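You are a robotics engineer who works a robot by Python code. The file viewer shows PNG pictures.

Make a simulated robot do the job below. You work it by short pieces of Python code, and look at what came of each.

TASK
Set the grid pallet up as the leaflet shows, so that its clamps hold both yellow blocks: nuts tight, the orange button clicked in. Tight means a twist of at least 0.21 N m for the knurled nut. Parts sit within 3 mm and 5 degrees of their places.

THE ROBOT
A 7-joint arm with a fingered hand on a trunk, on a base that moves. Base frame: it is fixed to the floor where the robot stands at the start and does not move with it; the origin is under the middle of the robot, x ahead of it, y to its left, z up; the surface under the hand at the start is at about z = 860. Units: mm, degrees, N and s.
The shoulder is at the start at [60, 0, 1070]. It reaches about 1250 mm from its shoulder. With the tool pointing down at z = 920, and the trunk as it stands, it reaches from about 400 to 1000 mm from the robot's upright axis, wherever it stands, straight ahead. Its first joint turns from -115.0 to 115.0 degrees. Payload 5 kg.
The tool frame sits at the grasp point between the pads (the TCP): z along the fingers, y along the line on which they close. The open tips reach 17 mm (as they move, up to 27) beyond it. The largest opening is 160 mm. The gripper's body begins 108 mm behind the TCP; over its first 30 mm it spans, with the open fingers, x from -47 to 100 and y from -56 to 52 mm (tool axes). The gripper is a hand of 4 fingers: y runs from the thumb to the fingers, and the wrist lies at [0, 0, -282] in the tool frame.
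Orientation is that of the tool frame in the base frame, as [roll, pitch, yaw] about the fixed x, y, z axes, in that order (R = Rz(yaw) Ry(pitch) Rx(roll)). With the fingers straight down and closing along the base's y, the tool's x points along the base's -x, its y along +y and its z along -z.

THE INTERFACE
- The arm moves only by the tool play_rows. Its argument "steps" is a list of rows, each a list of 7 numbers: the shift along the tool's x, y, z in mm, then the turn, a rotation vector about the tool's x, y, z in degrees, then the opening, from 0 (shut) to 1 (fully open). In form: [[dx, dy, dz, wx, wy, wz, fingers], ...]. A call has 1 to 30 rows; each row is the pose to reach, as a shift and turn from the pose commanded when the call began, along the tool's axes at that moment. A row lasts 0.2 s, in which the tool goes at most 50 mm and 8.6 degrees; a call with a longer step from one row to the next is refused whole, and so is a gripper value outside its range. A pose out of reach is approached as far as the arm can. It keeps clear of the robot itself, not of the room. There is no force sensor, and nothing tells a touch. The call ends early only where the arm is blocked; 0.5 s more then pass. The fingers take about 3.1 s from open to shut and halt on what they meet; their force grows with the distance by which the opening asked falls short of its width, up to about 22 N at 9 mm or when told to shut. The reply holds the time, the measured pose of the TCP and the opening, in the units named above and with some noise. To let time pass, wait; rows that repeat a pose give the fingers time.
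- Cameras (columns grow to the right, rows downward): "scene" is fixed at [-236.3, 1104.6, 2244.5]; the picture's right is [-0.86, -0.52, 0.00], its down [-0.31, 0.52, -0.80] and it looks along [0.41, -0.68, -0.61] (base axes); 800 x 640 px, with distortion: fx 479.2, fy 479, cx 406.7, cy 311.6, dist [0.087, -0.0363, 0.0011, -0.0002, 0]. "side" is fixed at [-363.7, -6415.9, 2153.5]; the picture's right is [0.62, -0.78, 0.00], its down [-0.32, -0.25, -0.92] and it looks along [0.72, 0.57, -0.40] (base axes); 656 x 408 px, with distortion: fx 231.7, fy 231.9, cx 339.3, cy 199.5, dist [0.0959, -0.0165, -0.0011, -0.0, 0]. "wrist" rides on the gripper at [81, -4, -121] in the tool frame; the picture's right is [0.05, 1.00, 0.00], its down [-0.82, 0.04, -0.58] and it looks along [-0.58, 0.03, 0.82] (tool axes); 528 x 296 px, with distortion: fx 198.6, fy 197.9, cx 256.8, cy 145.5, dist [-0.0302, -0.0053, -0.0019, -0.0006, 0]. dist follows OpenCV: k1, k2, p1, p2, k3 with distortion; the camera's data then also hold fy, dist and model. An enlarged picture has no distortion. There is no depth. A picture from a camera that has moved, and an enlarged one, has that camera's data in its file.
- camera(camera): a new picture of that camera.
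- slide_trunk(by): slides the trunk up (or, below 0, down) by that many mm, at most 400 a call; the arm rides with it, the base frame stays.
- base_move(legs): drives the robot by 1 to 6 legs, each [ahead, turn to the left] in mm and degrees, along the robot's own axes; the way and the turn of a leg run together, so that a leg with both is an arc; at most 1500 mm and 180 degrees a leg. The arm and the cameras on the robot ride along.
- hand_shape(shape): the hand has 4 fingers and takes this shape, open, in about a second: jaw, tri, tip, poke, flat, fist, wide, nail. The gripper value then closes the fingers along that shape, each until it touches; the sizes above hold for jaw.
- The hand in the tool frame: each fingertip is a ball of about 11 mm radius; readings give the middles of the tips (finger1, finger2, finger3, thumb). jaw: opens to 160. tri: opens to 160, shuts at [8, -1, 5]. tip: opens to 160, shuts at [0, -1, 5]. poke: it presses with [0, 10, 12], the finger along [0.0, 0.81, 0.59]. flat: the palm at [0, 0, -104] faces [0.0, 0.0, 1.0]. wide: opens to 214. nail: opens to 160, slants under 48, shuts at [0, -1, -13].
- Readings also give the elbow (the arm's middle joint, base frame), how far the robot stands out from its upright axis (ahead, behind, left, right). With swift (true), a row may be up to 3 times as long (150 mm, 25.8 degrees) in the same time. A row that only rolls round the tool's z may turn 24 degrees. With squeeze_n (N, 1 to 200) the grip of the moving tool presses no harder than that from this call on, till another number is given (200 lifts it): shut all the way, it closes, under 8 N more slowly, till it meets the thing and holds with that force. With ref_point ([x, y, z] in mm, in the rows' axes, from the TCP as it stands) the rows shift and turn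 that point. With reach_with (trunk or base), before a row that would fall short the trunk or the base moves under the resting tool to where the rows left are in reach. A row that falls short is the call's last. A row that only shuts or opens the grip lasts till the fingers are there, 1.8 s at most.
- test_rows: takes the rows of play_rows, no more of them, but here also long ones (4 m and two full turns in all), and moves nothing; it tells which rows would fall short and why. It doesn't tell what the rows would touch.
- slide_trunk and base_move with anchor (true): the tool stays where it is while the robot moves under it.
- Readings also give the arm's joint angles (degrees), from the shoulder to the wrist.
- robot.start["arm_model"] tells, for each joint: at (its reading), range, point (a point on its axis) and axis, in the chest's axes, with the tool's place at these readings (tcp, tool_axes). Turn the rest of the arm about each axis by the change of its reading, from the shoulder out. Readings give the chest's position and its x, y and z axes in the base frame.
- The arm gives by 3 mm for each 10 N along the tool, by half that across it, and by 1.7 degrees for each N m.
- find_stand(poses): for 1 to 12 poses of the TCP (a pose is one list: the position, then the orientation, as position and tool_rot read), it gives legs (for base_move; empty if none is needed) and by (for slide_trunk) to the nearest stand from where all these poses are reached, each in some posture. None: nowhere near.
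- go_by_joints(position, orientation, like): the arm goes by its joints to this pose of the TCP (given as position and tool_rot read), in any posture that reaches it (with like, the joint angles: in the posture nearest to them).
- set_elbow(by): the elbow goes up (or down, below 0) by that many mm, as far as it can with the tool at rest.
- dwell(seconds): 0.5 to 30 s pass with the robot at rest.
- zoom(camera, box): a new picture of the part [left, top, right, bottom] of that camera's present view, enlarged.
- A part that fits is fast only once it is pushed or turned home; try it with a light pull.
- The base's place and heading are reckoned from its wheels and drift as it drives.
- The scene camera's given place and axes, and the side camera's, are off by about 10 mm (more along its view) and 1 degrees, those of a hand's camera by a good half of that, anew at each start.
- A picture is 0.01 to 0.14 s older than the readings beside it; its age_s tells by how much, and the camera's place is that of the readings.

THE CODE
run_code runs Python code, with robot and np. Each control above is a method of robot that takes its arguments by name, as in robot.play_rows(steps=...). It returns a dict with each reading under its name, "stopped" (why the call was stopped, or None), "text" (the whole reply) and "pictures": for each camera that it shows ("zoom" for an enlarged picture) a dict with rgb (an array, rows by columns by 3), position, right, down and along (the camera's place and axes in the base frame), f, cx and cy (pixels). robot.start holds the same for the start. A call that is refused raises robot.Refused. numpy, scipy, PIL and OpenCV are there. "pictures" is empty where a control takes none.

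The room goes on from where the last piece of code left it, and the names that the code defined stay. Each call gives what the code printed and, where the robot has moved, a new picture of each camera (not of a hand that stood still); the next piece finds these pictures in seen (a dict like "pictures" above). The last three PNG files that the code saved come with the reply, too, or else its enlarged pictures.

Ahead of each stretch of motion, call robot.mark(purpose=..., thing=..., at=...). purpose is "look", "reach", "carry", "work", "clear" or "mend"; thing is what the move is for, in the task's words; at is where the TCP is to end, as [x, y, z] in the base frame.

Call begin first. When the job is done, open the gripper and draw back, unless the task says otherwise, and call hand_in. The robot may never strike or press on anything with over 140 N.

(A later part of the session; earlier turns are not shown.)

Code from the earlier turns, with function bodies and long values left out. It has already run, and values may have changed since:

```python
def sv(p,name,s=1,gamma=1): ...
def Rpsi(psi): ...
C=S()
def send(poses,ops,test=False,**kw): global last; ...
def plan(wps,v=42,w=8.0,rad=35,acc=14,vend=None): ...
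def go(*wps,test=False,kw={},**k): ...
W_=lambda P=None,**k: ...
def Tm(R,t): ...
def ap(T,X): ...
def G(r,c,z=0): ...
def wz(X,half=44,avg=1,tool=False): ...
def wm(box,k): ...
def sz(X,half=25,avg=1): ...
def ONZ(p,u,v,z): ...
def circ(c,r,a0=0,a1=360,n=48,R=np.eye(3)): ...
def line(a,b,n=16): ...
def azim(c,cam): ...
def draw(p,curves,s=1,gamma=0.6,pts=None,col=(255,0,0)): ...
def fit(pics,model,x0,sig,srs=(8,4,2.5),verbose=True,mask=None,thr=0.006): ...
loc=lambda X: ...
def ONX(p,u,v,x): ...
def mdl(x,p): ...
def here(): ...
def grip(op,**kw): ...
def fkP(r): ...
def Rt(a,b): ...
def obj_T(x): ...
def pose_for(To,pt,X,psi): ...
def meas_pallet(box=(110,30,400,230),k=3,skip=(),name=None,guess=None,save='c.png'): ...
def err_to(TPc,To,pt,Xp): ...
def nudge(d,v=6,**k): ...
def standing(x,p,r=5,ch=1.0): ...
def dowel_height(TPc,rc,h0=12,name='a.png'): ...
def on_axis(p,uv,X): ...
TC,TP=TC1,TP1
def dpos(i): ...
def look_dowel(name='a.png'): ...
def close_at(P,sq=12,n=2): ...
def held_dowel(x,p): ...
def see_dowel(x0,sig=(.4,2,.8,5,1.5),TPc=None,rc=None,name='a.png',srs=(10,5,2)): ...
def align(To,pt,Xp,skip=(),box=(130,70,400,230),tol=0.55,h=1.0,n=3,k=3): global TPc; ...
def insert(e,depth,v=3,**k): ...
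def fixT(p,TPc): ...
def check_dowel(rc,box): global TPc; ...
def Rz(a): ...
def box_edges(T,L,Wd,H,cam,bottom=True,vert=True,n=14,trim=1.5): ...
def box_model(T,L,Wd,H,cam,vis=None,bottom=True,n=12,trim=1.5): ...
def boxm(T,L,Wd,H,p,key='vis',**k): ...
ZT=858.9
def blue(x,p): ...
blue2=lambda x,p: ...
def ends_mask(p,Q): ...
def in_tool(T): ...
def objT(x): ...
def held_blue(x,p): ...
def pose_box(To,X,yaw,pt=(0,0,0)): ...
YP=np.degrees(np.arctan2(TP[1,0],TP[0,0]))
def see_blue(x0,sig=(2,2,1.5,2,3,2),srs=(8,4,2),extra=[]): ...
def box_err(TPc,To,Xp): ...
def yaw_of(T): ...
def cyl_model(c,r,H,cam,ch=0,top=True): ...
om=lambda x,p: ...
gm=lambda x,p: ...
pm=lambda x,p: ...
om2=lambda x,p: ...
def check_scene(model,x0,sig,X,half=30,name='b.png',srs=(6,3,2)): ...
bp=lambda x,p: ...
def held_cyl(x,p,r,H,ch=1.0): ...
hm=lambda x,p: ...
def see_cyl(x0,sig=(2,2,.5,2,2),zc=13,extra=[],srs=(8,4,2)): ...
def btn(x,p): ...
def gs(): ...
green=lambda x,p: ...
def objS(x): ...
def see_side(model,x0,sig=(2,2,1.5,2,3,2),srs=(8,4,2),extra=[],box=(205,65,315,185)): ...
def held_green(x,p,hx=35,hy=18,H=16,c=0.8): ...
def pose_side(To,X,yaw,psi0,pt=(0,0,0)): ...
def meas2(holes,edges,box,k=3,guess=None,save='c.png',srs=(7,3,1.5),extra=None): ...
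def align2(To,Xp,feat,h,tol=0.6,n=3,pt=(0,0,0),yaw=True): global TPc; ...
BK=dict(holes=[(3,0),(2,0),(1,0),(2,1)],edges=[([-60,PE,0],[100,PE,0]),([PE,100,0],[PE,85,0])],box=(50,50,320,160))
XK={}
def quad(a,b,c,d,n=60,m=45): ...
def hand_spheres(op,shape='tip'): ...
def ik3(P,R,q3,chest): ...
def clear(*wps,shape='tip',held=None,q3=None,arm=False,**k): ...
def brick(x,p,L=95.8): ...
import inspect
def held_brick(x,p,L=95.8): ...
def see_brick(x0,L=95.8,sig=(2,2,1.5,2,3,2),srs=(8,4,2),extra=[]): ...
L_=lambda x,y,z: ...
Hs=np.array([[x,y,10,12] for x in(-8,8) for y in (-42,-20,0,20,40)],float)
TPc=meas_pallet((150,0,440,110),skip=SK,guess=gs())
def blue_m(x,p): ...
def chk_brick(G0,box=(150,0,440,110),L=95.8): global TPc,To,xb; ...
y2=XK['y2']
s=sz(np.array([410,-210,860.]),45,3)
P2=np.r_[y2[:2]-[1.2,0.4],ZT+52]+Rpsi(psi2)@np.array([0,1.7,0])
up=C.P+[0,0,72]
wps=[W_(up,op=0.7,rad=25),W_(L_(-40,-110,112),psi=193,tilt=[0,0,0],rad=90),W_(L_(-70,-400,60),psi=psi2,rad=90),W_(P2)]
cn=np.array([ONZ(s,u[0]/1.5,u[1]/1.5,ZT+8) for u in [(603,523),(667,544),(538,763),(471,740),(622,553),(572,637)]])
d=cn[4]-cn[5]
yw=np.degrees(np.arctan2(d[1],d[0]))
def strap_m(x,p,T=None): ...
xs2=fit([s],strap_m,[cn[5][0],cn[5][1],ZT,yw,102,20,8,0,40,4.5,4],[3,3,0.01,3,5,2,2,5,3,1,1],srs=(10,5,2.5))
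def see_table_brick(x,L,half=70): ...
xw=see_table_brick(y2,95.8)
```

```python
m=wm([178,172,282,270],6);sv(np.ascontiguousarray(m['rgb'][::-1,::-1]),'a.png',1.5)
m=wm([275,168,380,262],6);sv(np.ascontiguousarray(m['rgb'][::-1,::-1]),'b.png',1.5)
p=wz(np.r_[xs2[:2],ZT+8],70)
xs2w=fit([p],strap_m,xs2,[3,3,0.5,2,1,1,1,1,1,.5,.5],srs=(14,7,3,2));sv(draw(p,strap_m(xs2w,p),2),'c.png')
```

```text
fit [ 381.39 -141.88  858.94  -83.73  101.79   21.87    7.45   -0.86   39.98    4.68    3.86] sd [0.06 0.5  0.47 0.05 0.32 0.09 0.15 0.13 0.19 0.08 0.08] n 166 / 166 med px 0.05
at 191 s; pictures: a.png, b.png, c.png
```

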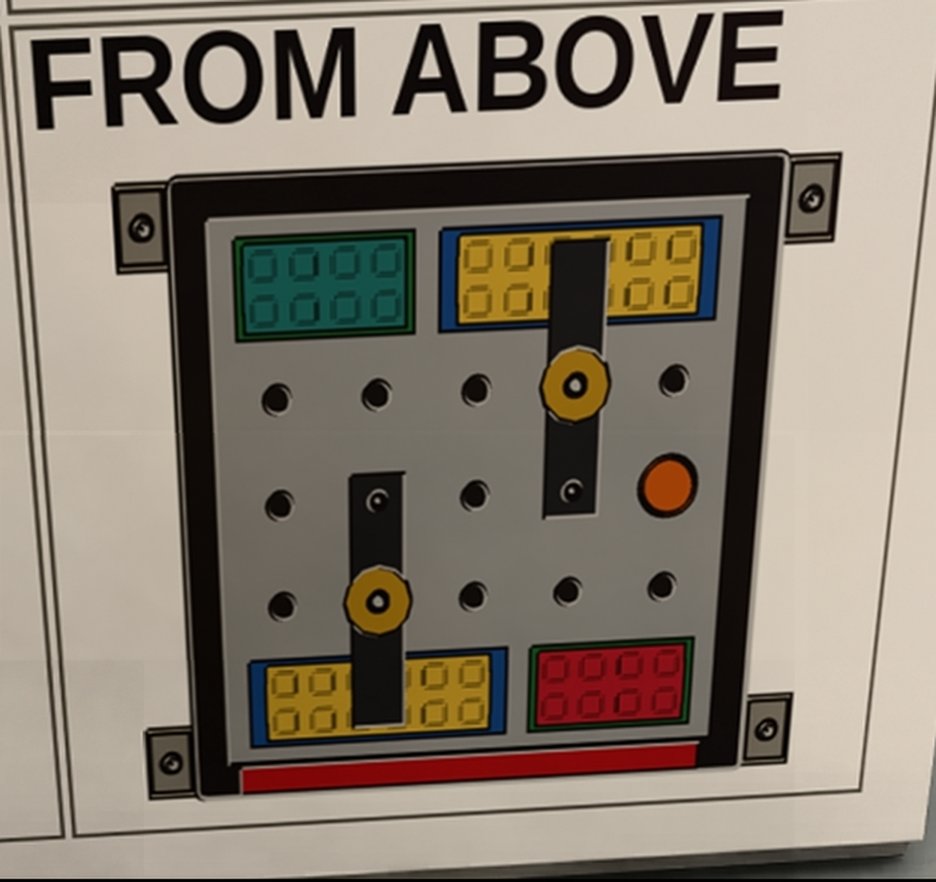

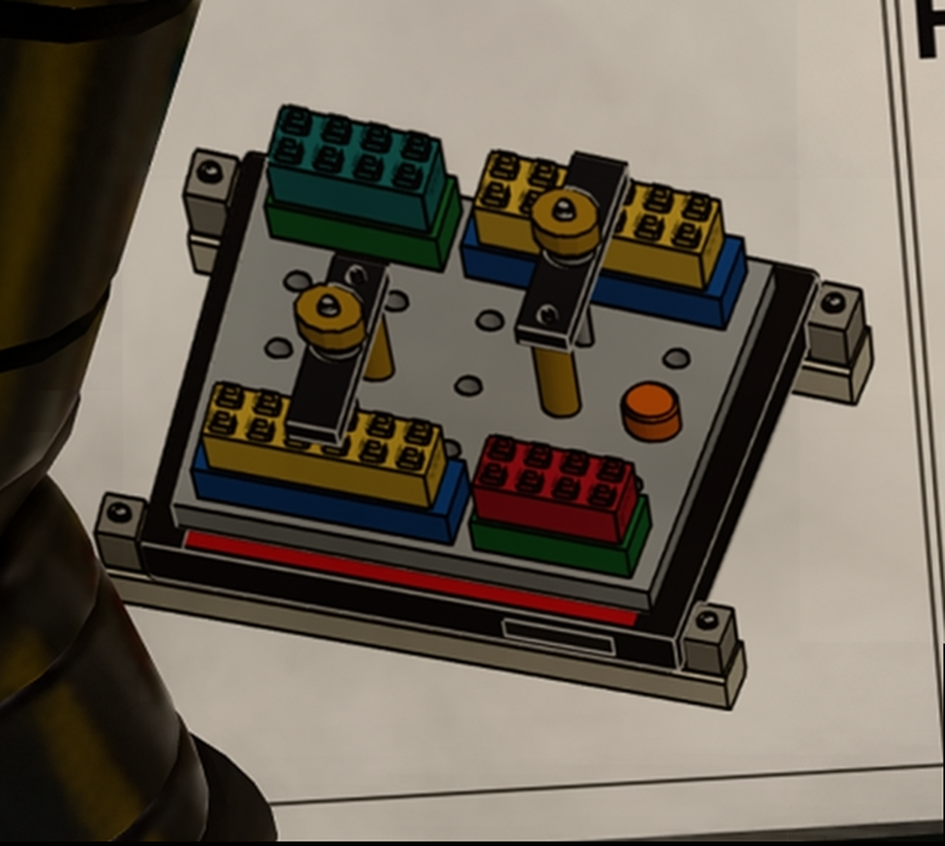

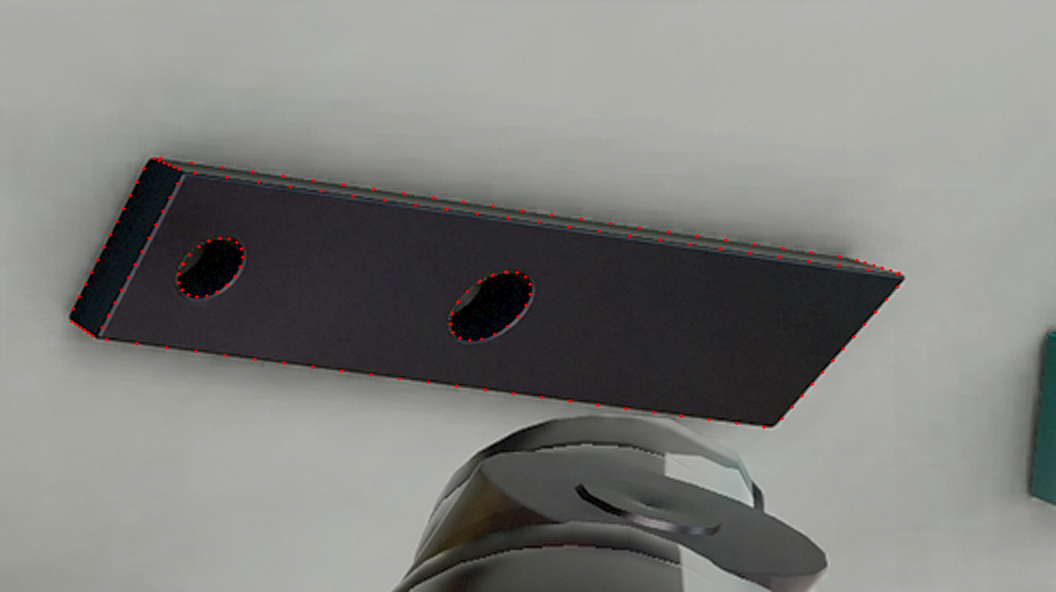

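```python
P=np.r_[xw[:2],xw[2]+18.6]+C.R@np.array([0,2.0,0])
robot.mark(purpose='reach',thing='second yellow block',at=P.tolist())
go(W_(P,v=16))
send([here()]*2,[0,0],squeeze_n=14)
robot.mark(purpose='carry',thing='second yellow block',at=ap(TP,G(0,1,35)).tolist())
go(W_(C.P+[0,0,25],v=14))
xb=see_brick([0,-2.5,18.6,0,0,0])
```

```text
t 191.6 pos [446.2, -292.7, 877.6] rot [179.9, 0.1, -169.7] open 111.2 stopped None
  tips [[30.7, 123.8, -14.0], [0.1, 66.8, 6.2], [-29.9, 125.0, -15.2], [-0.3, -68.5, 4.5]] q [28.1, 27.1, -2.7, 114.7, 2.2, 38.2, -132.5]
  cmd [ 444.89 -292.58  877.36] 190.4 [0. 0. 0.]
t 193.3 pos [446.3, -292.8, 878.1] rot [179.9, 0.2, -169.7] open 88.8 stopped None
  tips [[30.1, 111.6, -4.0], [0.6, 53.2, 6.3], [-30.7, 115.6, -6.8], [-0.1, -59.7, 3.6]] q [28.1, 27.1, -2.7, 114.7, 2.3, 38.2, -132.5]
  cmd [ 444.89 -292.58  877.36] 190.4 [0. 0. 0.]
t 194.4 pos [444.0, -292.5, 903.2] rot [-179.9, 0.2, -169.7] open 100.1 stopped None
  tips [[30.2, 95.2, 3.9], [0.0, 54.0, 6.2], [-29.7, 95.0, 4.3], [0.1, -59.4, 3.6]] q [28.1, 24.9, -2.7, 114.2, 1.9, 40.7, -132.1]
  cmd [ 444.89 -292.58  902.36] 190.4 [0. 0. 0.]
fit [ 0.18 -1.83 18.65  0.43 -0.7  -0.21] sd [0.08 0.05 0.11 0.37 0.16 0.21] n 108 / 108 med px 0.23
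at 194 s; pictures: scene, wrist, side, a.png
```

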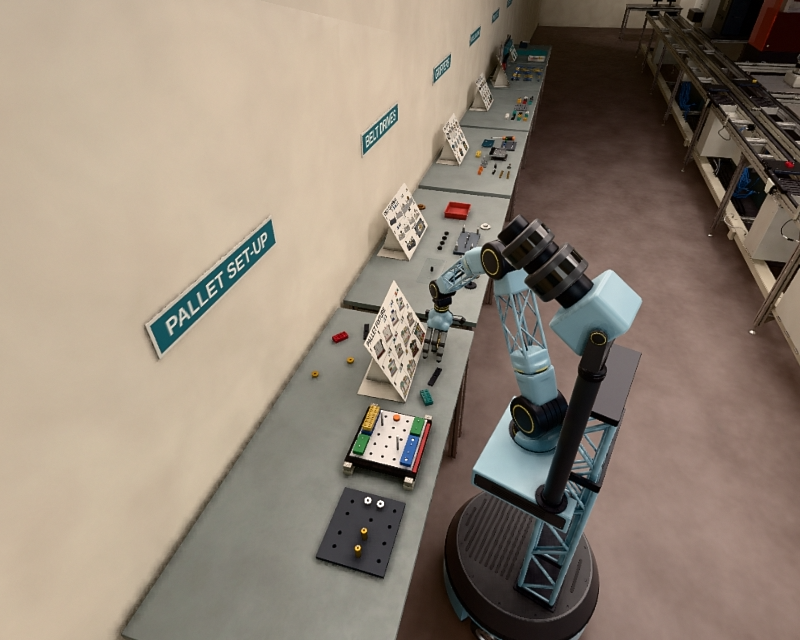

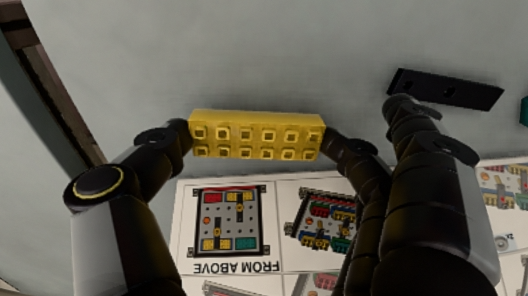

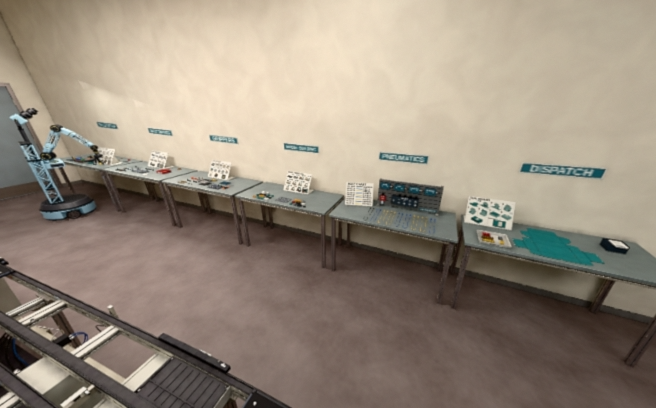

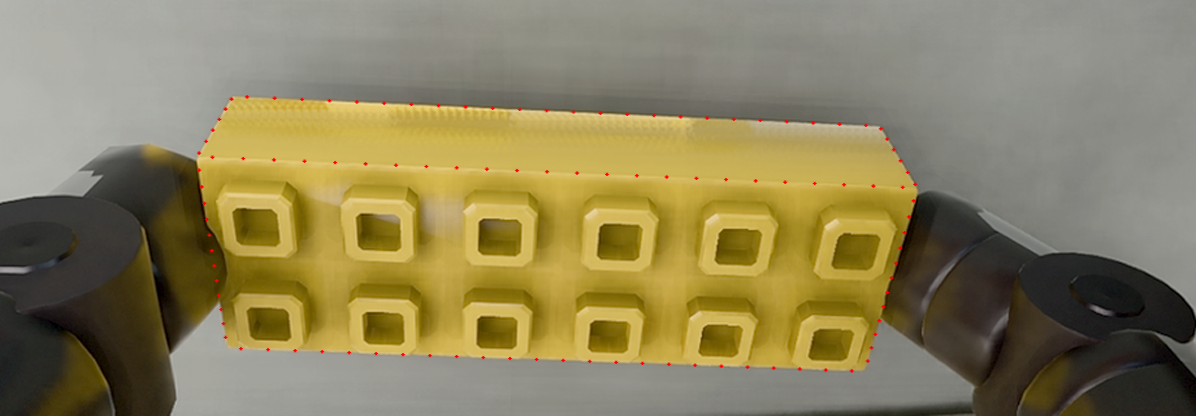

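```python
To=objT(xb)
tg=pose_box(To,ap(TP,G(0,1,31)+[-0.5,-0.4,0])-[0.6,0.4,0.3],YP+90); print(tg)
wps=[W_(L_(-95,-380,45),psi=193,rad=90),W_(L_(-112,-150,58),psi=tg['psi'],tilt=tg['tilt'],rad=90),W_(L_(-112,20,58),rad=30),W_(tg['P'],v=24)]
clear(*wps,held=(90,Hs),arm=True)
print(robot.test_rows(steps=[[0,0,0,0,0,0,0]])['text'] if False else '')
```

```text
{'P': array([266.22, 251.33, 962.58]), 'psi': np.float64(195.31405330864902), 'tilt': array([-0.43,  0.7 ,  0.  ])}
18 rows {'leaflet': (30, 0, [-30.0, 95.0, 4.0]), 'stud11': (17, 17, [-8.0, 0.0, 10.0]), 'stud33': (100, 17, [0.0, -66.0, -36.0]), 'wall': (466, 0), 'arm': (170, 0, [27.0, 24.0, -3.0, 115.0, 2.0, 41.0, -132.0])} fingers at end 0
at 194 s; pictures: none, as the robot has not moved
```

```python
go(*wps)
chk_brick(G(0,1,16),box=(100,60,350,240))
m=wm([150,60,380,170],4)
def blue_f(x,p):
    T=TPc@Tm(Rz(90+x[2]),G(0,1,0)+[x[0],x[1],0])
    return [ap(T,c) for c in [line([-53,18,15.2],[53,18,15.2],28),line([-53,18,0.3],[53,18,0.3],28),line([-55,17,15.5],[-55,8,15.5],8),line([55,17,15.5],[55,8,15.5],8),line([-55,18,2],[-55,18,14],8),line([55,18,2],[55,18,14],8)]]
xx=fit([m],blue_f,[-0.5,-0.4,0],[1,1,1],srs=(6,3,2));sv(draw(m,blue_f(xx,m),1.3),'b.png')
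```

```text
t 198.4 pos [267.9, 250.8, 962.5] rot [179.8, -0.8, -164.8] open 101.0 stopped None
  tips [[30.2, 95.2, 3.9], [0.9, 53.2, 5.7], [-29.7, 95.0, 4.3], [-0.2, -60.5, 4.0]] q [-9.7, 4.9, 28.2, 134.7, -2.7, 41.6, -65.1]
  cmd [266.22 251.33 962.58] 195.31 [-0.43  0.7   0.  ]
fit [-0.04 -2.12 18.2   0.84 -0.57 -0.24] sd [0.08 0.05 0.11 0.34 0.16 0.2 ] n 108 / 108 med px 0.23
pallet: [(2, 0), (2, 2), (2, 3), (3, 0), (3, 2)] delta [-0.69  0.83 -0.58  0.17 -0.17  0.2 ] rms 0.04 sd [0.06 0.03 0.07]
box err [-0.03 -1.37 15.84] yaw -0.16 up [0.3  0.58]
fit [-0.51  0.16  0.05] sd [0.04 0.05 0.06] n 88 / 88 med px 0.25
at 198 s; pictures: scene, wrist, side, a.png, b.png
```

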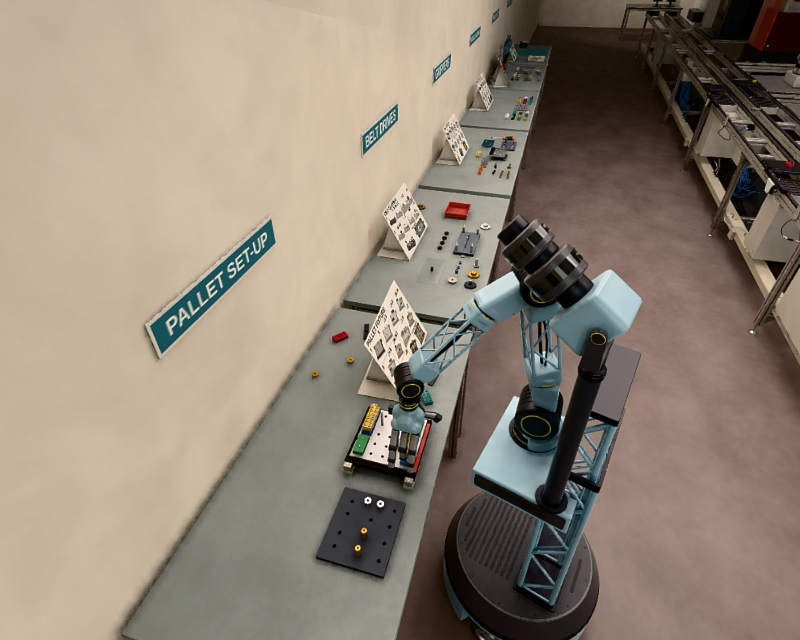

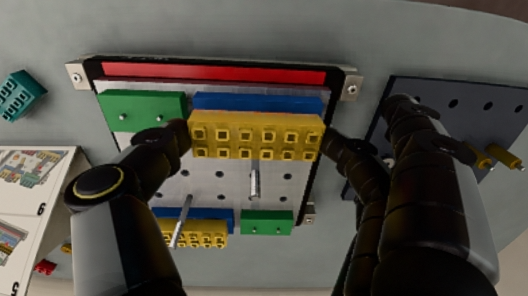

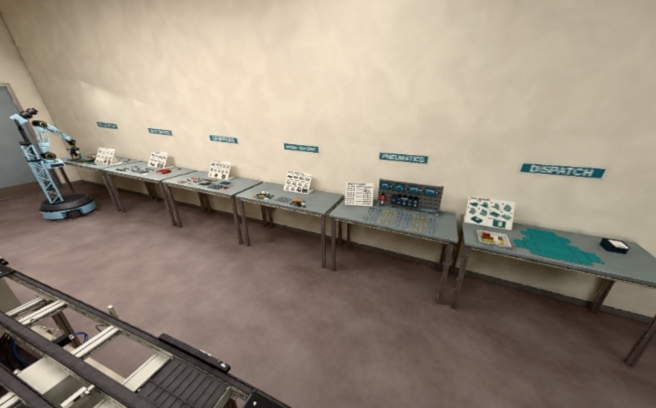

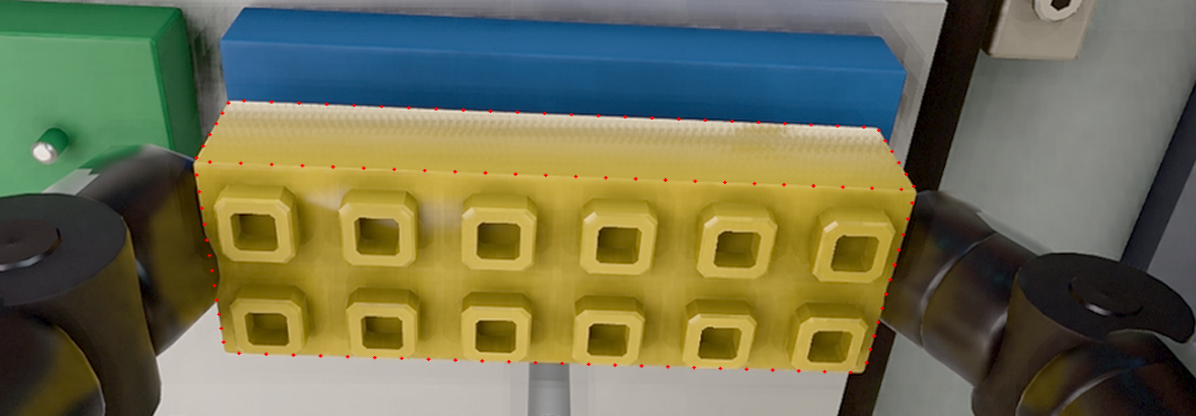

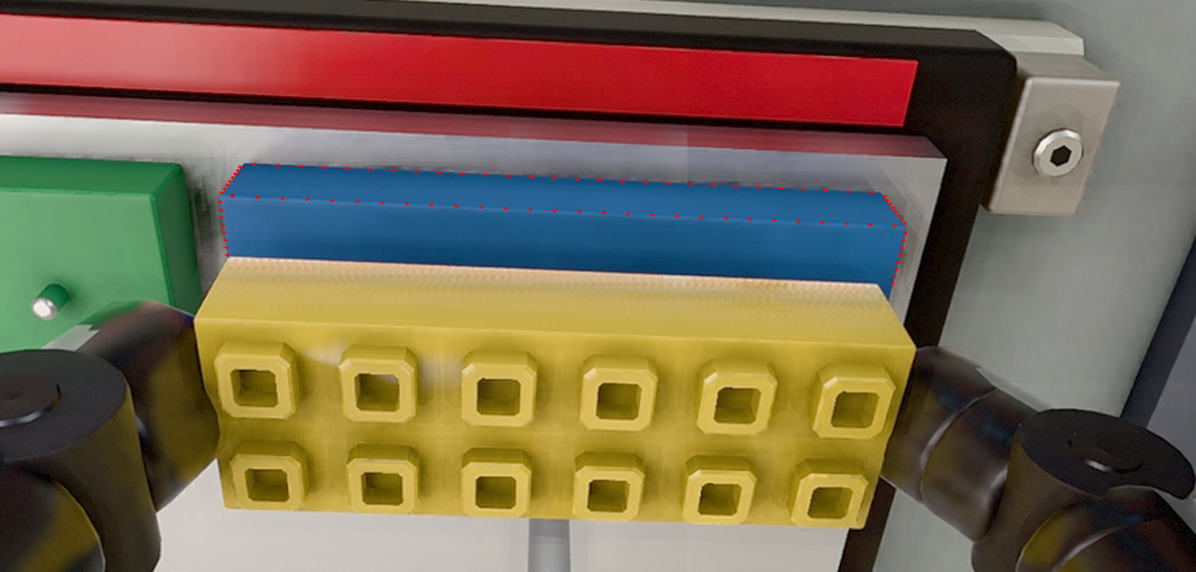

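```python
Xp=G(0,1,16)+[-0.45,0.1,0]
e,yw,up=box_err(TPc,To,Xp)
go(W_(C.P+TP[:3,:3]@[-e[0],-e[1],8-e[2]],psi=C.psi+0.2,tilt=C.tilt+[-0.3,0,0],v=8))
e,yw,up=chk_brick(Xp,box=(100,60,350,240))
if np.hypot(e[0],e[1])<1.3 and abs(yw)<1:
    go(W_(C.P+TP[:3,:3]@[-0.7*e[0],-0.7*e[1],-1.5],v=4,rad=1),W_(C.P+TP[:3,:3]@[-0.7*e[0],-0.7*e[1],-e[2]-1.2],v=3))
    e,yw,up=chk_brick(Xp,box=(100,60,350,240))
m=wm([150,60,380,170],4)
xx=fit([m],blue_f,[-0.5,0.1,0],[1,1,1],srs=(6,3,2));sv(draw(m,blue_f(xx,m),1.3),'b.png')
```

```text
box err [ 0.42 -1.47 15.84] yaw -0.16 up [0.3  0.58]
t 199.1 pos [266.7, 252.9, 955.6] rot [179.2, -0.8, -164.4] open 101.0 stopped None
  tips [[30.2, 95.2, 3.9], [0.9, 53.2, 5.7], [-29.7, 95.0, 4.3], [-0.2, -60.5, 4.0]] q [-9.7, 5.8, 28.3, 135.1, -2.6, 40.3, -65.6]
  cmd [265.42 252.63 954.74] 195.51 [-0.73  0.7   0.  ]
fit [-0.07 -2.1  18.24  0.94 -0.64 -0.2 ] sd [0.08 0.05 0.11 0.35 0.16 0.21] n 108 / 108 med px 0.23
pallet: [(2, 0), (2, 2), (2, 3), (3, 0), (3, 2)] delta [-1.49 -0.2  -0.4  -0.12 -0.14 -0.09] rms 0.04 sd [0.07 0.03 0.07]
box err [0.59 0.59 7.94] yaw 0.29 up [0.19 0.09]
t 199.9 pos [265.7, 252.7, 946.8] rot [179.1, -0.8, -164.4] open 101.1 stopped None
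  tips [[30.2, 95.2, 3.9], [0.9, 53.2, 5.7], [-29.7, 95.0, 4.3], [-0.2, -60.5, 4.0]] q [-9.9, 6.5, 28.2, 135.8, -3.2, 38.9, -65.1]
  cmd [265.13 252.12 945.6 ] 195.51 [-0.73  0.7   0.  ]
fit [-0.17 -2.18 17.78  0.7  -1.52 -0.23] sd [0.09 0.05 0.11 0.36 0.17 0.22] n 108 / 108 med px 0.3
pallet: [(2, 0), (2, 2), (2, 3), (3, 0), (3, 2)] delta [-0.52  0.2  -0.75 -0.13 -0.11 -0.08] rms 0.03 sd [0.07 0.03 0.06]
box err [-0.7  -0.29 -0.43] yaw 0.3 up [-0.71 -0.16]
fit [-0.52  0.23 -0.02] sd [0.04 0.05 0.07] n 88 / 88 med px 0.36
at 200 s; pictures: scene, wrist, side, a.png, b.png
```

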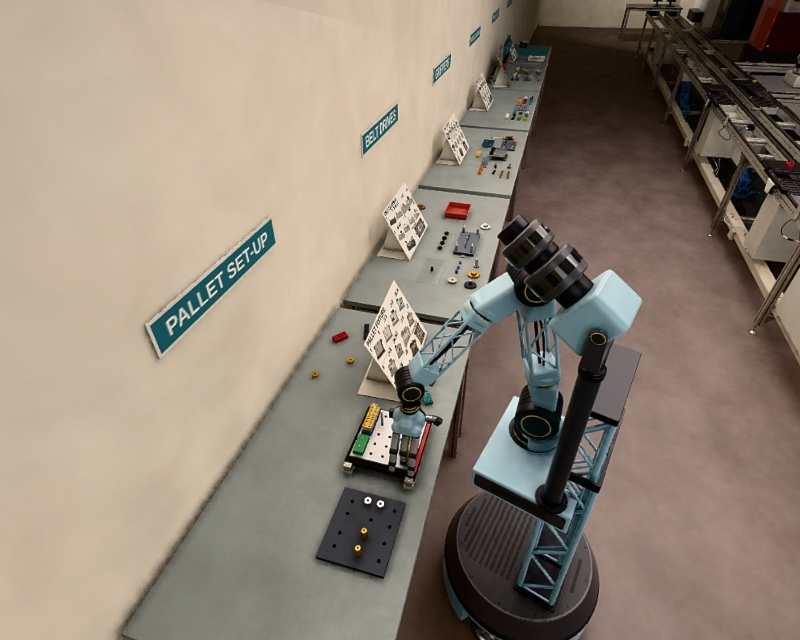

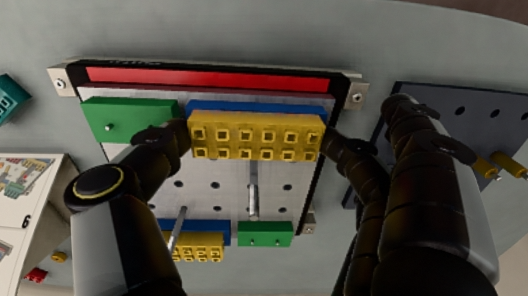

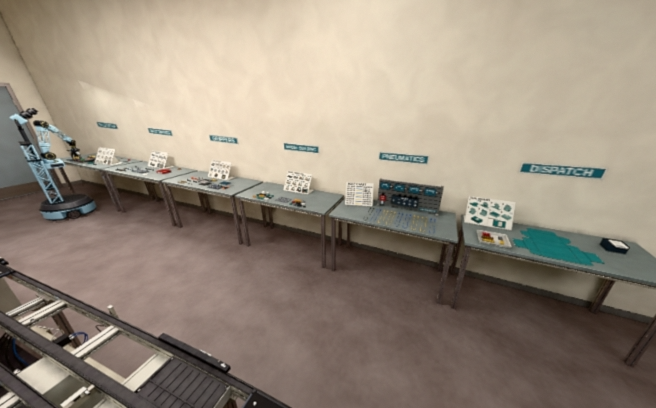

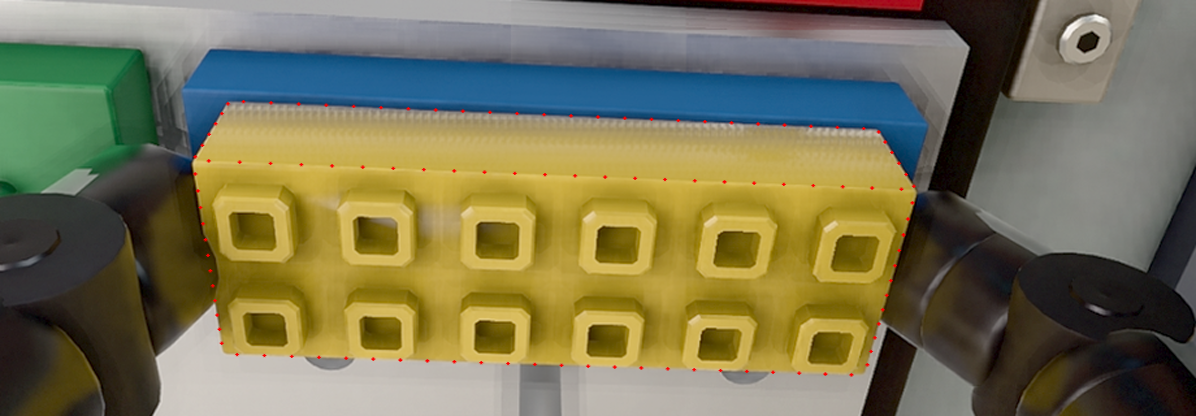

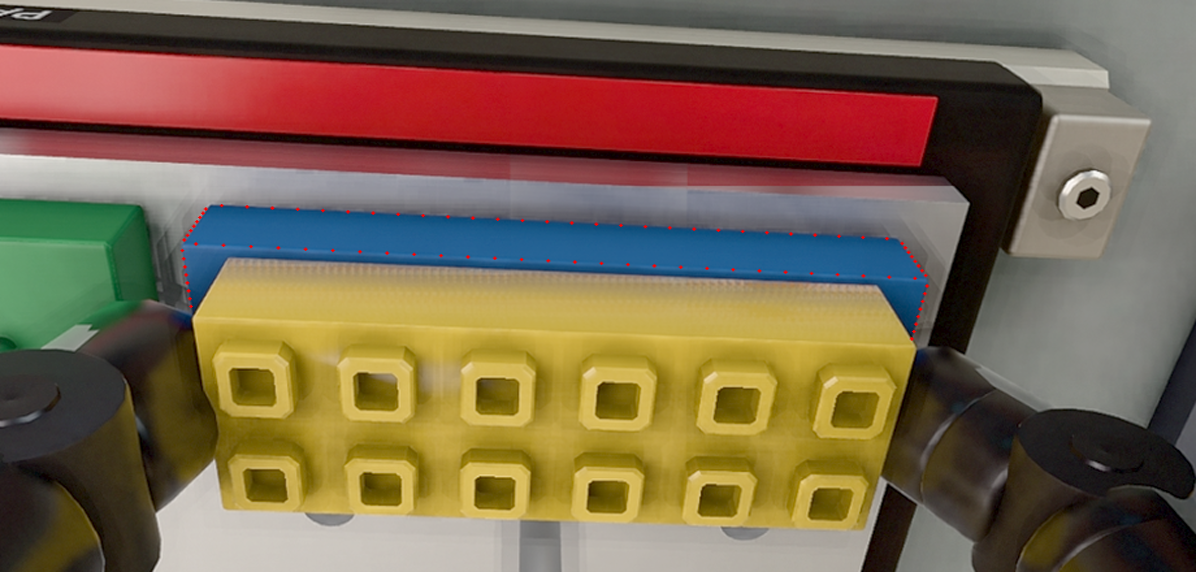

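```python
tl=XK['teal'];psi3=tl[3]-180
s=sz(np.r_[tl[:2],ZT+10],20,2);x_=fit([s],lambda x,p:brick(x,p,63.7),tl[:4],[3,3,0.01,3]);
P3=np.r_[x_[:2]-[0.3,0.2],ZT+55]+Rpsi(psi3)@np.array([0,1.2,0])
up=C.P+[0,0,40]
wps=[W_(up,op=0.69,rad=20),W_(L_(-95,20,105),psi=175,tilt=[0,0,0],op=0.3,rad=40),W_(L_(-95,-170,100),psi=20,rad=60),W_(P3+[0,0,35],psi=psi3+4,rad=25),W_(P3,psi=psi3,v=25)]
clear(*wps,arm=True,w=8.4)
poses,ops=plan(wps,w=8.4);print(len(poses))
print(send(poses[:30],ops[:30],test=True)['text'])
```

```text
fit [354.06 -21.7  858.9  138.72] sd [0.08 0.08 0.01 0.13] n 122 / 126 med px 0.54
32 rows {'leaflet': (46, 31, [0.0, -37.0, 4.0]), 'stud11': (17, 9, [30.0, 95.0, 4.0]), 'stud33': (30, 10, [-30.0, 95.0, 4.0]), 'wall': (438, 10), 'arm': (176, 31, [30.0, 11.0, 28.0, 137.0, -9.0, 34.0, 137.0])} fingers at end 48
32
every row is in reach
fingertips at the last pose, as now bent (base frame): [[320.0, -116.0, 941.0], [322.0, -64.0, 939.0], [272.0, -80.0, 941.0], [389.0, 27.0, 941.0]]
at 200 s; pictures: scene, wrist, side, 991_zoom.png, 992_zoom.png
```

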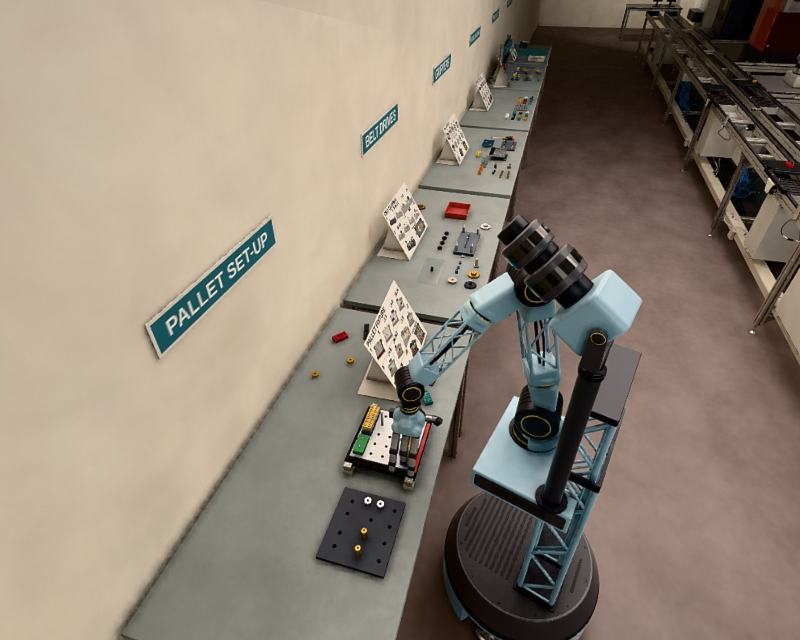

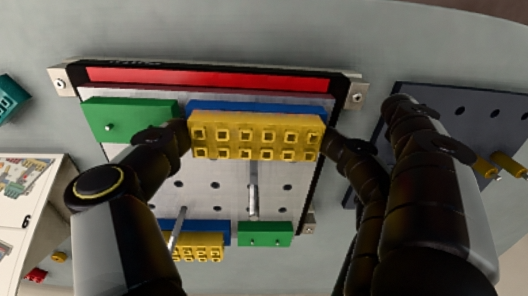

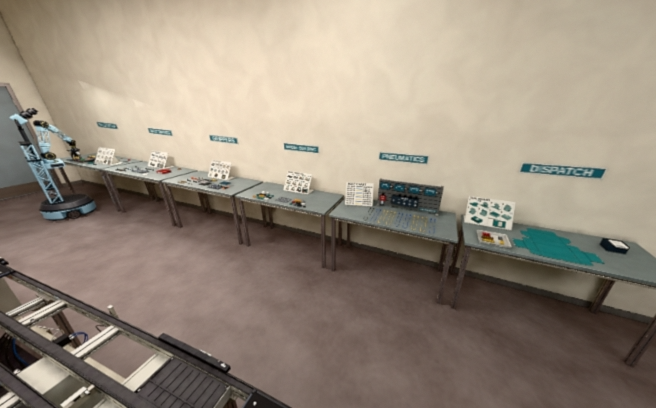

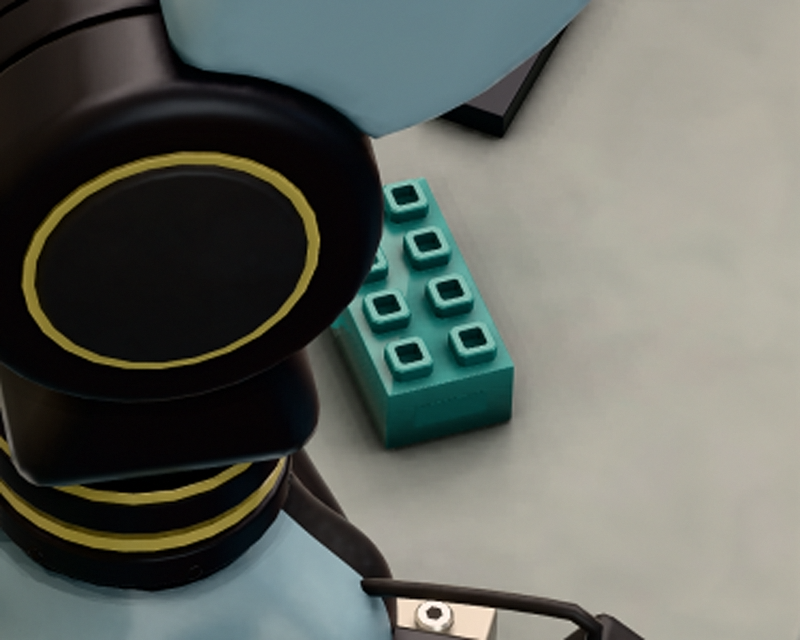

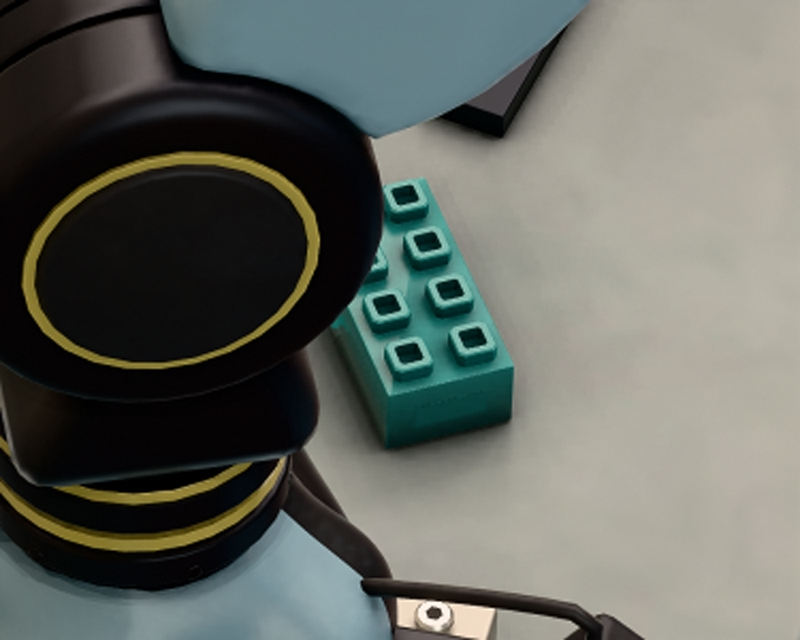

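```python
def release(op,rise,thing,n=3,v=20):
    up=C.P+[0,0,rise]
    robot.mark(purpose='clear',thing=thing,at=up.tolist())
    P0=C.P.copy();poses=[(P0+[0,0,z],C.psi,C.tilt) for z in np.linspace(0.2,2.0,n)]
    k=max(2,int(np.ceil((rise-2)/v))+1);t=np.linspace(0,1,k+1)[1:]
    poses+=[(P0+[0,0,2+(rise-2)*(3*u*u-2*u**3)],C.psi,C.tilt) for u in t]
    return send(poses,[op]*len(poses))
release(0.69,45,'second yellow block')
robot.mark(purpose='reach',thing='teal block',at=P3.tolist())
wps=[W_(L_(-92,25,108),psi=172,tilt=[0,0,0],op=0.3,rad=40),W_(L_(-95,-170,100),psi=20,rad=60),W_(P3+[0,0,35],psi=psi3+6,rad=25),W_(P3,psi=psi3,v=32)]
clear(*wps,w=8.5,acc=20)
go(*wps,w=8.5,acc=20)
xw=see_table_brick(x_,63.7)
sv(sz(ap(TP,G(2,2,10)),45,2),'b.png',1.3,0.8)
```

```text
t 202.4 pos [265.2, 251.6, 991.4] rot [179.2, -0.7, -164.4] open 110.8 stopped None
  tips [[30.1, 123.3, -12.6], [0.0, 64.8, 5.7], [-30.1, 121.8, -12.3], [0.7, -69.5, 3.6]] q [-8.9, 1.7, 28.2, 133.4, 0.3, 45.4, -68.6]
  cmd [265.13 252.12 990.6 ] 195.51 [-0.73  0.7   0.  ]
30 rows {'leaflet': (46, 29, [0.0, -37.0, 4.0]), 'stud11': (21, 8, [30.0, 95.0, 4.0]), 'stud33': (30, 9, [-30.0, 95.0, 4.0]), 'wall': (437, 10)} fingers at end 48
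t 208.9 pos [353.5, -22.2, 914.4] rot [180.0, 0.1, -41.1] open 48.7 stopped None
  tips [[29.7, 125.3, -14.6], [0.2, 35.1, 6.2], [-29.6, 123.5, -15.4], [0.7, -36.6, 4.6]] q [15.6, 9.6, 13.0, 137.0, -3.8, 34.0, 131.5]
  cmd [352.97 -22.81 913.9 ] -41.12 [0. 0. 0.]
fit [353.45 -21.25 858.78 138.75] sd [0.09 0.07 0.25 0.1 ] n 96 / 96 med px 0.22
in tool [-0.67 -1.48 55.12] long axis [-57.3   -0.13   0.  ] up [  0.    0.  -57.3]
at 209 s; pictures: scene, wrist, side, a.png, b.png
```

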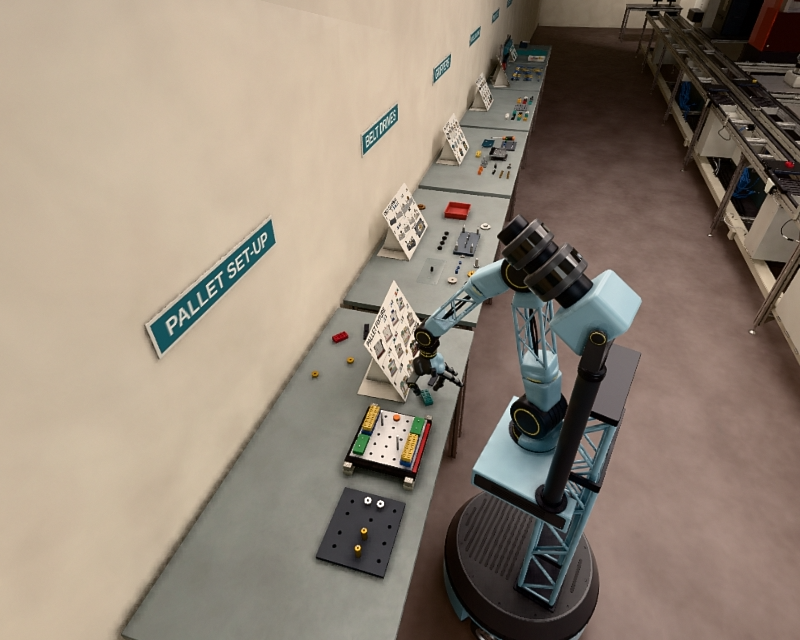

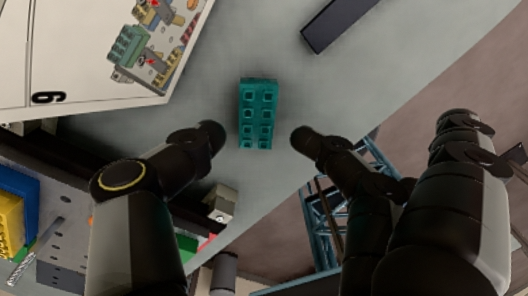

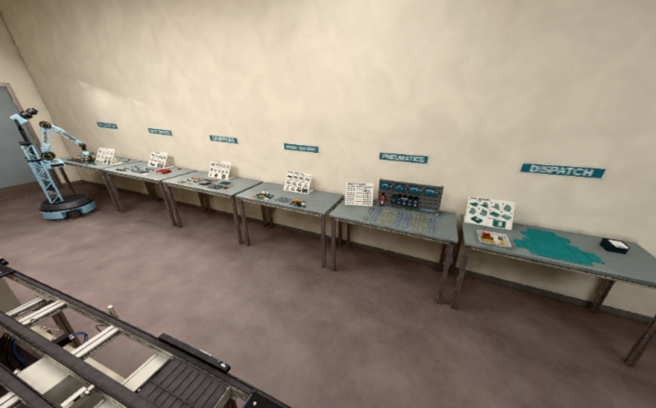

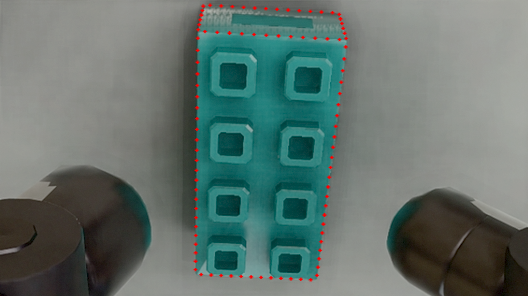

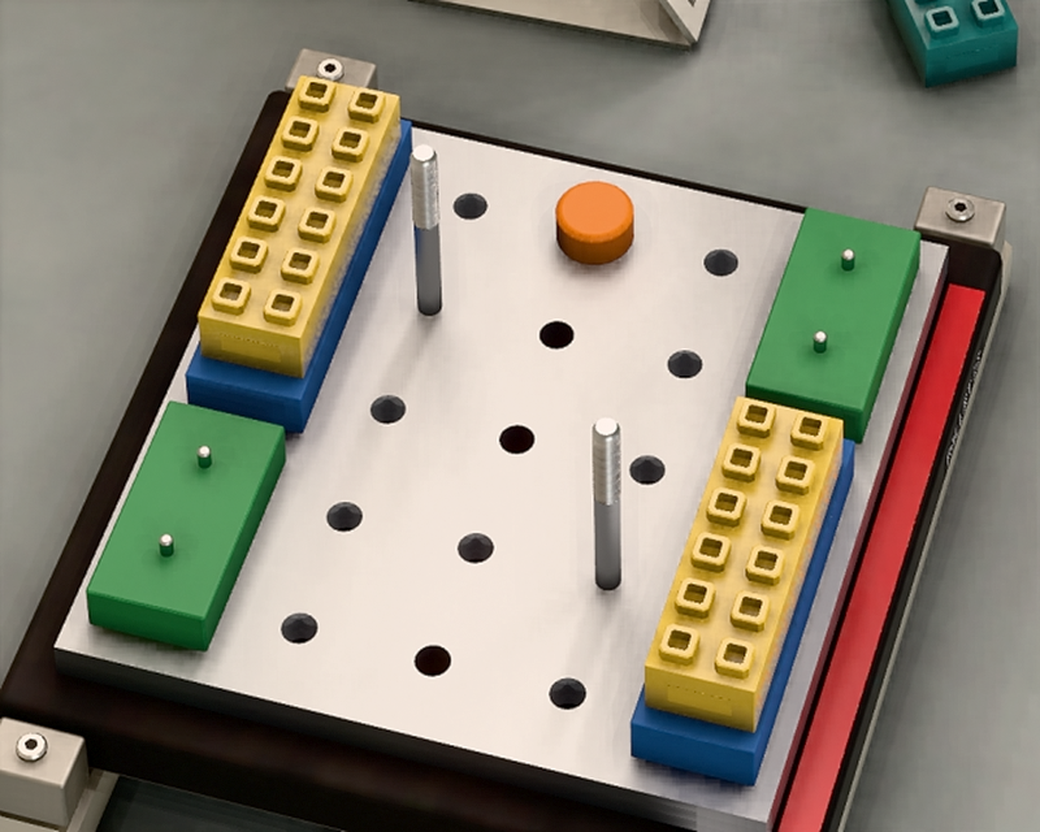

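```python
P=np.r_[xw[:2],xw[2]+18.7]+C.R@np.array([0,1.3,0])
robot.mark(purpose='reach',thing='teal block',at=P.tolist())
go(W_(P,v=16))
send([here()]*2,[0,0],squeeze_n=14)
robot.mark(purpose='carry',thing='teal block',at=ap(TP,G(4,0.5,35)).tolist())
go(W_(C.P+[0,0,25],v=14))
def held_sb(x,p):
    T=objS(x);hx,hy,H=31.85,15.85,19.2;cs=[]
    for s in (1,-1):
        cs+=[line([14,s*hy,H],[hx-1.5,s*hy,H],10),line([-hx+1.5,s*hy,H],[-18,s*hy,H],8),line([hx,s*hy,1],[hx,s*hy,H-1],8)]
    cs+=[line([hx,-hy+2,H],[hx,hy-2,H],14),line([hx,-hy+2,0],[hx,hy-2,0],14),line([-hx,-hy+1,H],[-hx,-hy+2.5,H],3),line([-hx,-2,H],[-hx,2,H],4),line([-hx,hy-2.5,H],[-hx,hy-1,H],3)]
    return [ap(T,q) for q in cs]
xb=see_side(held_sb,[0,-1.5,18.7,0,0,0])
```

```text
t 210.1 pos [352.7, -22.6, 879.6] rot [179.9, 0.2, -40.8] open 48.7 stopped None
  tips [[29.7, 125.3, -14.6], [0.2, 35.1, 6.2], [-29.6, 123.5, -15.4], [0.7, -36.6, 4.6]] q [16.9, 13.7, 14.7, 138.2, -7.1, 28.9, 134.6]
  cmd [352.59 -22.23 877.48] -41.12 [0. 0. 0.]
t 212.0 pos [352.6, -22.6, 879.8] rot [179.9, 0.1, -40.9] open 28.4 stopped None
  tips [[30.0, 106.9, -2.4], [0.0, 23.4, 5.5], [-29.7, 107.1, -1.7], [0.5, -27.0, 3.6]] q [16.9, 13.7, 14.7, 138.2, -7.1, 28.9, 134.6]
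  cmd [352.59 -22.23 877.48] -41.12 [0. 0. 0.]
t 213.1 pos [353.4, -22.4, 903.4] rot [179.9, 0.1, -40.9] open 28.4 stopped None
  tips [[30.3, 99.0, 2.6], [0.0, 23.4, 5.5], [-29.9, 99.4, 2.8], [0.5, -27.0, 3.6]] q [17.6, 10.8, 15.2, 137.4, -5.3, 32.4, 132.7]
  cmd [352.59 -22.23 902.48] -41.12 [0. 0. 0.]
fit [ 0.1  -0.83 19.79 -0.61 -0.17  0.19] sd [0.09 0.1  0.15 0.34 0.13 0.07] n 90 / 90 med px 0.21
at 213 s; pictures: scene, wrist, side, a.png
```

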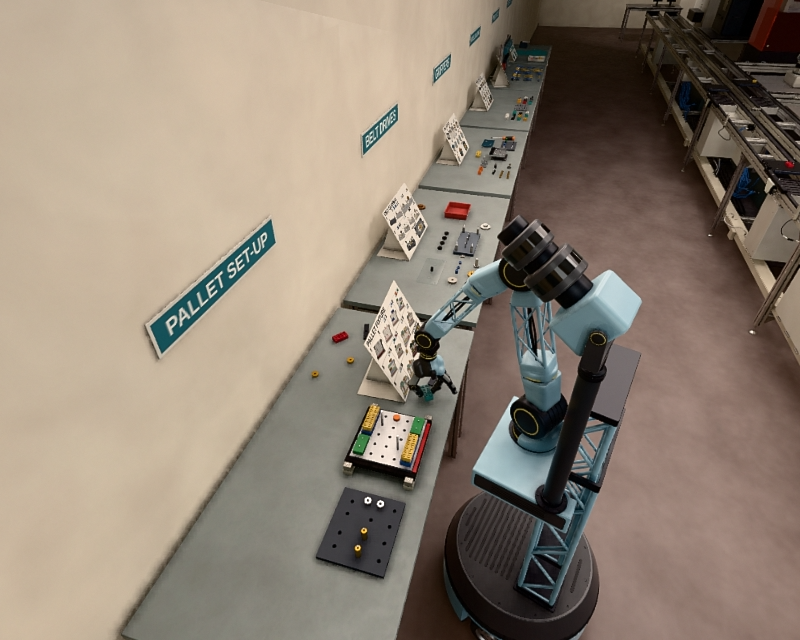

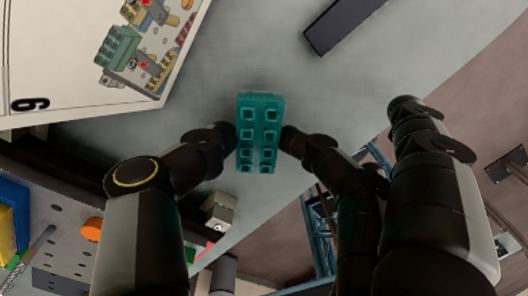

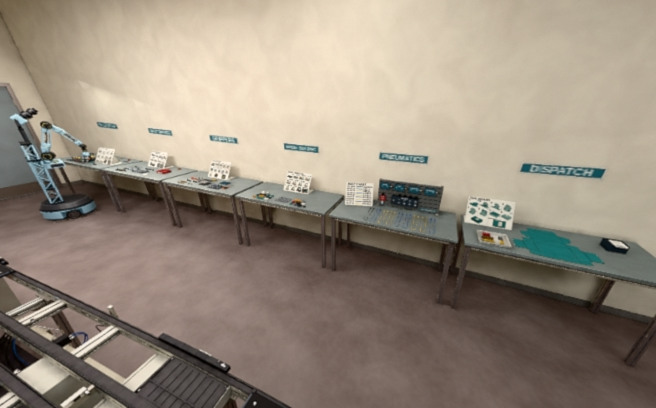

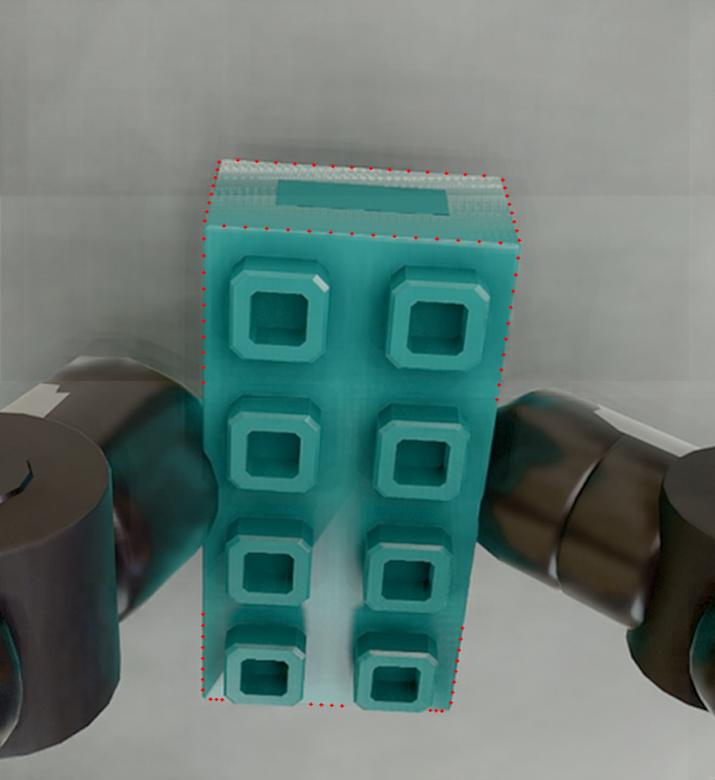

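```python
To=objS(xb)
tg=pose_side(To,ap(TP,G(4,0.5,32)+[0.2,-0.6,0])-[0.6,0.4,0.3],YP+90,105.5);print(tg)
Hs2=np.array([[x,y,10,12] for x in(-24,-8,8,24) for y in (-8,8)],float)
wps=[W_(L_(-80,-225,70),psi=-25,rad=50),W_(L_(-45,-90,112),psi=25,rad=70),W_(L_(55,45,108),psi=95,tilt=tg['tilt'],rad=40),W_(tg['P'],psi=tg['psi'],v=26)]
clear(*wps,held=(28,Hs2),arm=True,w=8.4)
```

```text
{'P': array([416.86, 311.79, 964.69]), 'psi': np.float64(105.70861694881657), 'tilt': array([ 0.61,  0.17, -0.  ])}
21 rows {'leaflet': (43, 10, [30.0, 125.0, -15.0]), 'stud11': (41, 14, [0.0, -27.0, 4.0]), 'stud33': (21, 13, [0.0, 25.0, 6.0]), 'wall': (266, 20), 'arm': (177, 0, [17.0, 10.0, 15.0, 138.0, -5.0, 33.0, 131.0])} fingers at end 0
at 213 s; pictures: none, as the robot has not moved
```

```python
go(*wps,w=8.4)
def green_m(c,sgn):
    def f(x,p):
        T=TPc@Tm(Rz(sgn*90+x[2]),c+[x[0],x[1],0]);cs=[line([35,-16,15.3],[35,16,15.3],14),line([35,-16,0.3],[35,16,0.3],14)]
        for s in (1,-1): cs+=[line([34,s*18,15.3],[26,s*18,15.3],6),line([35,s*18,2],[35,s*18,14],8)]
        return [ap(T,q) for q in cs]
    return f
def chk_side(c,feat,sgn,g0):
    global xb,To,TPc
    xb=see_side(held_sb,xb);To=objS(xb)
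    TPc=meas2(**feat)
    m=wm([205,55,315,185],5);gmdl=green_m(c,sgn);xx=fit([m],gmdl,g0,[1,1,0.7],srs=(6,3,2));sv(draw(m,gmdl(xx,m),1.3),'b.png')
    return box_err(TPc,To,c+[0,0,16]),xx
(e,yw,up),xx=chk_side(G(4,0.5),BK,1,[0.2,-0.6,0])
```

```text
t 217.7 pos [418.7, 312.4, 964.2] rot [-179.7, 0.0, 105.6] open 28.4 stopped None
  tips [[30.3, 99.0, 2.6], [0.0, 23.4, 5.5], [-29.9, 99.4, 2.8], [0.5, -27.0, 3.6]] q [-1.2, 23.2, 38.5, 113.6, -18.5, 49.7, 34.2]
  cmd [416.86 311.79 964.69] 105.71 [ 0.61  0.17 -0.  ]
fit [ 0.58 -1.05 19.06  0.03  1.02  0.36] sd [0.09 0.09 0.14 0.26 0.12 0.09] n 90 / 90 med px 0.23
fit [-1.09  0.03  1.43  0.09  0.04  0.16] sd [0.09 0.05 0.22 0.16 0.15 0.05] n 178 / 184 med px 0.03
fit [ 0.71 -0.    0.36] sd [0.14 0.05 0.25] n 56 / 56 med px 0.63
box err [ 0.55 -0.55 14.96] yaw -0.34 up [ 0.6  -1.09]
at 218 s; pictures: scene, wrist, side, a.png, c.png, b.png
```

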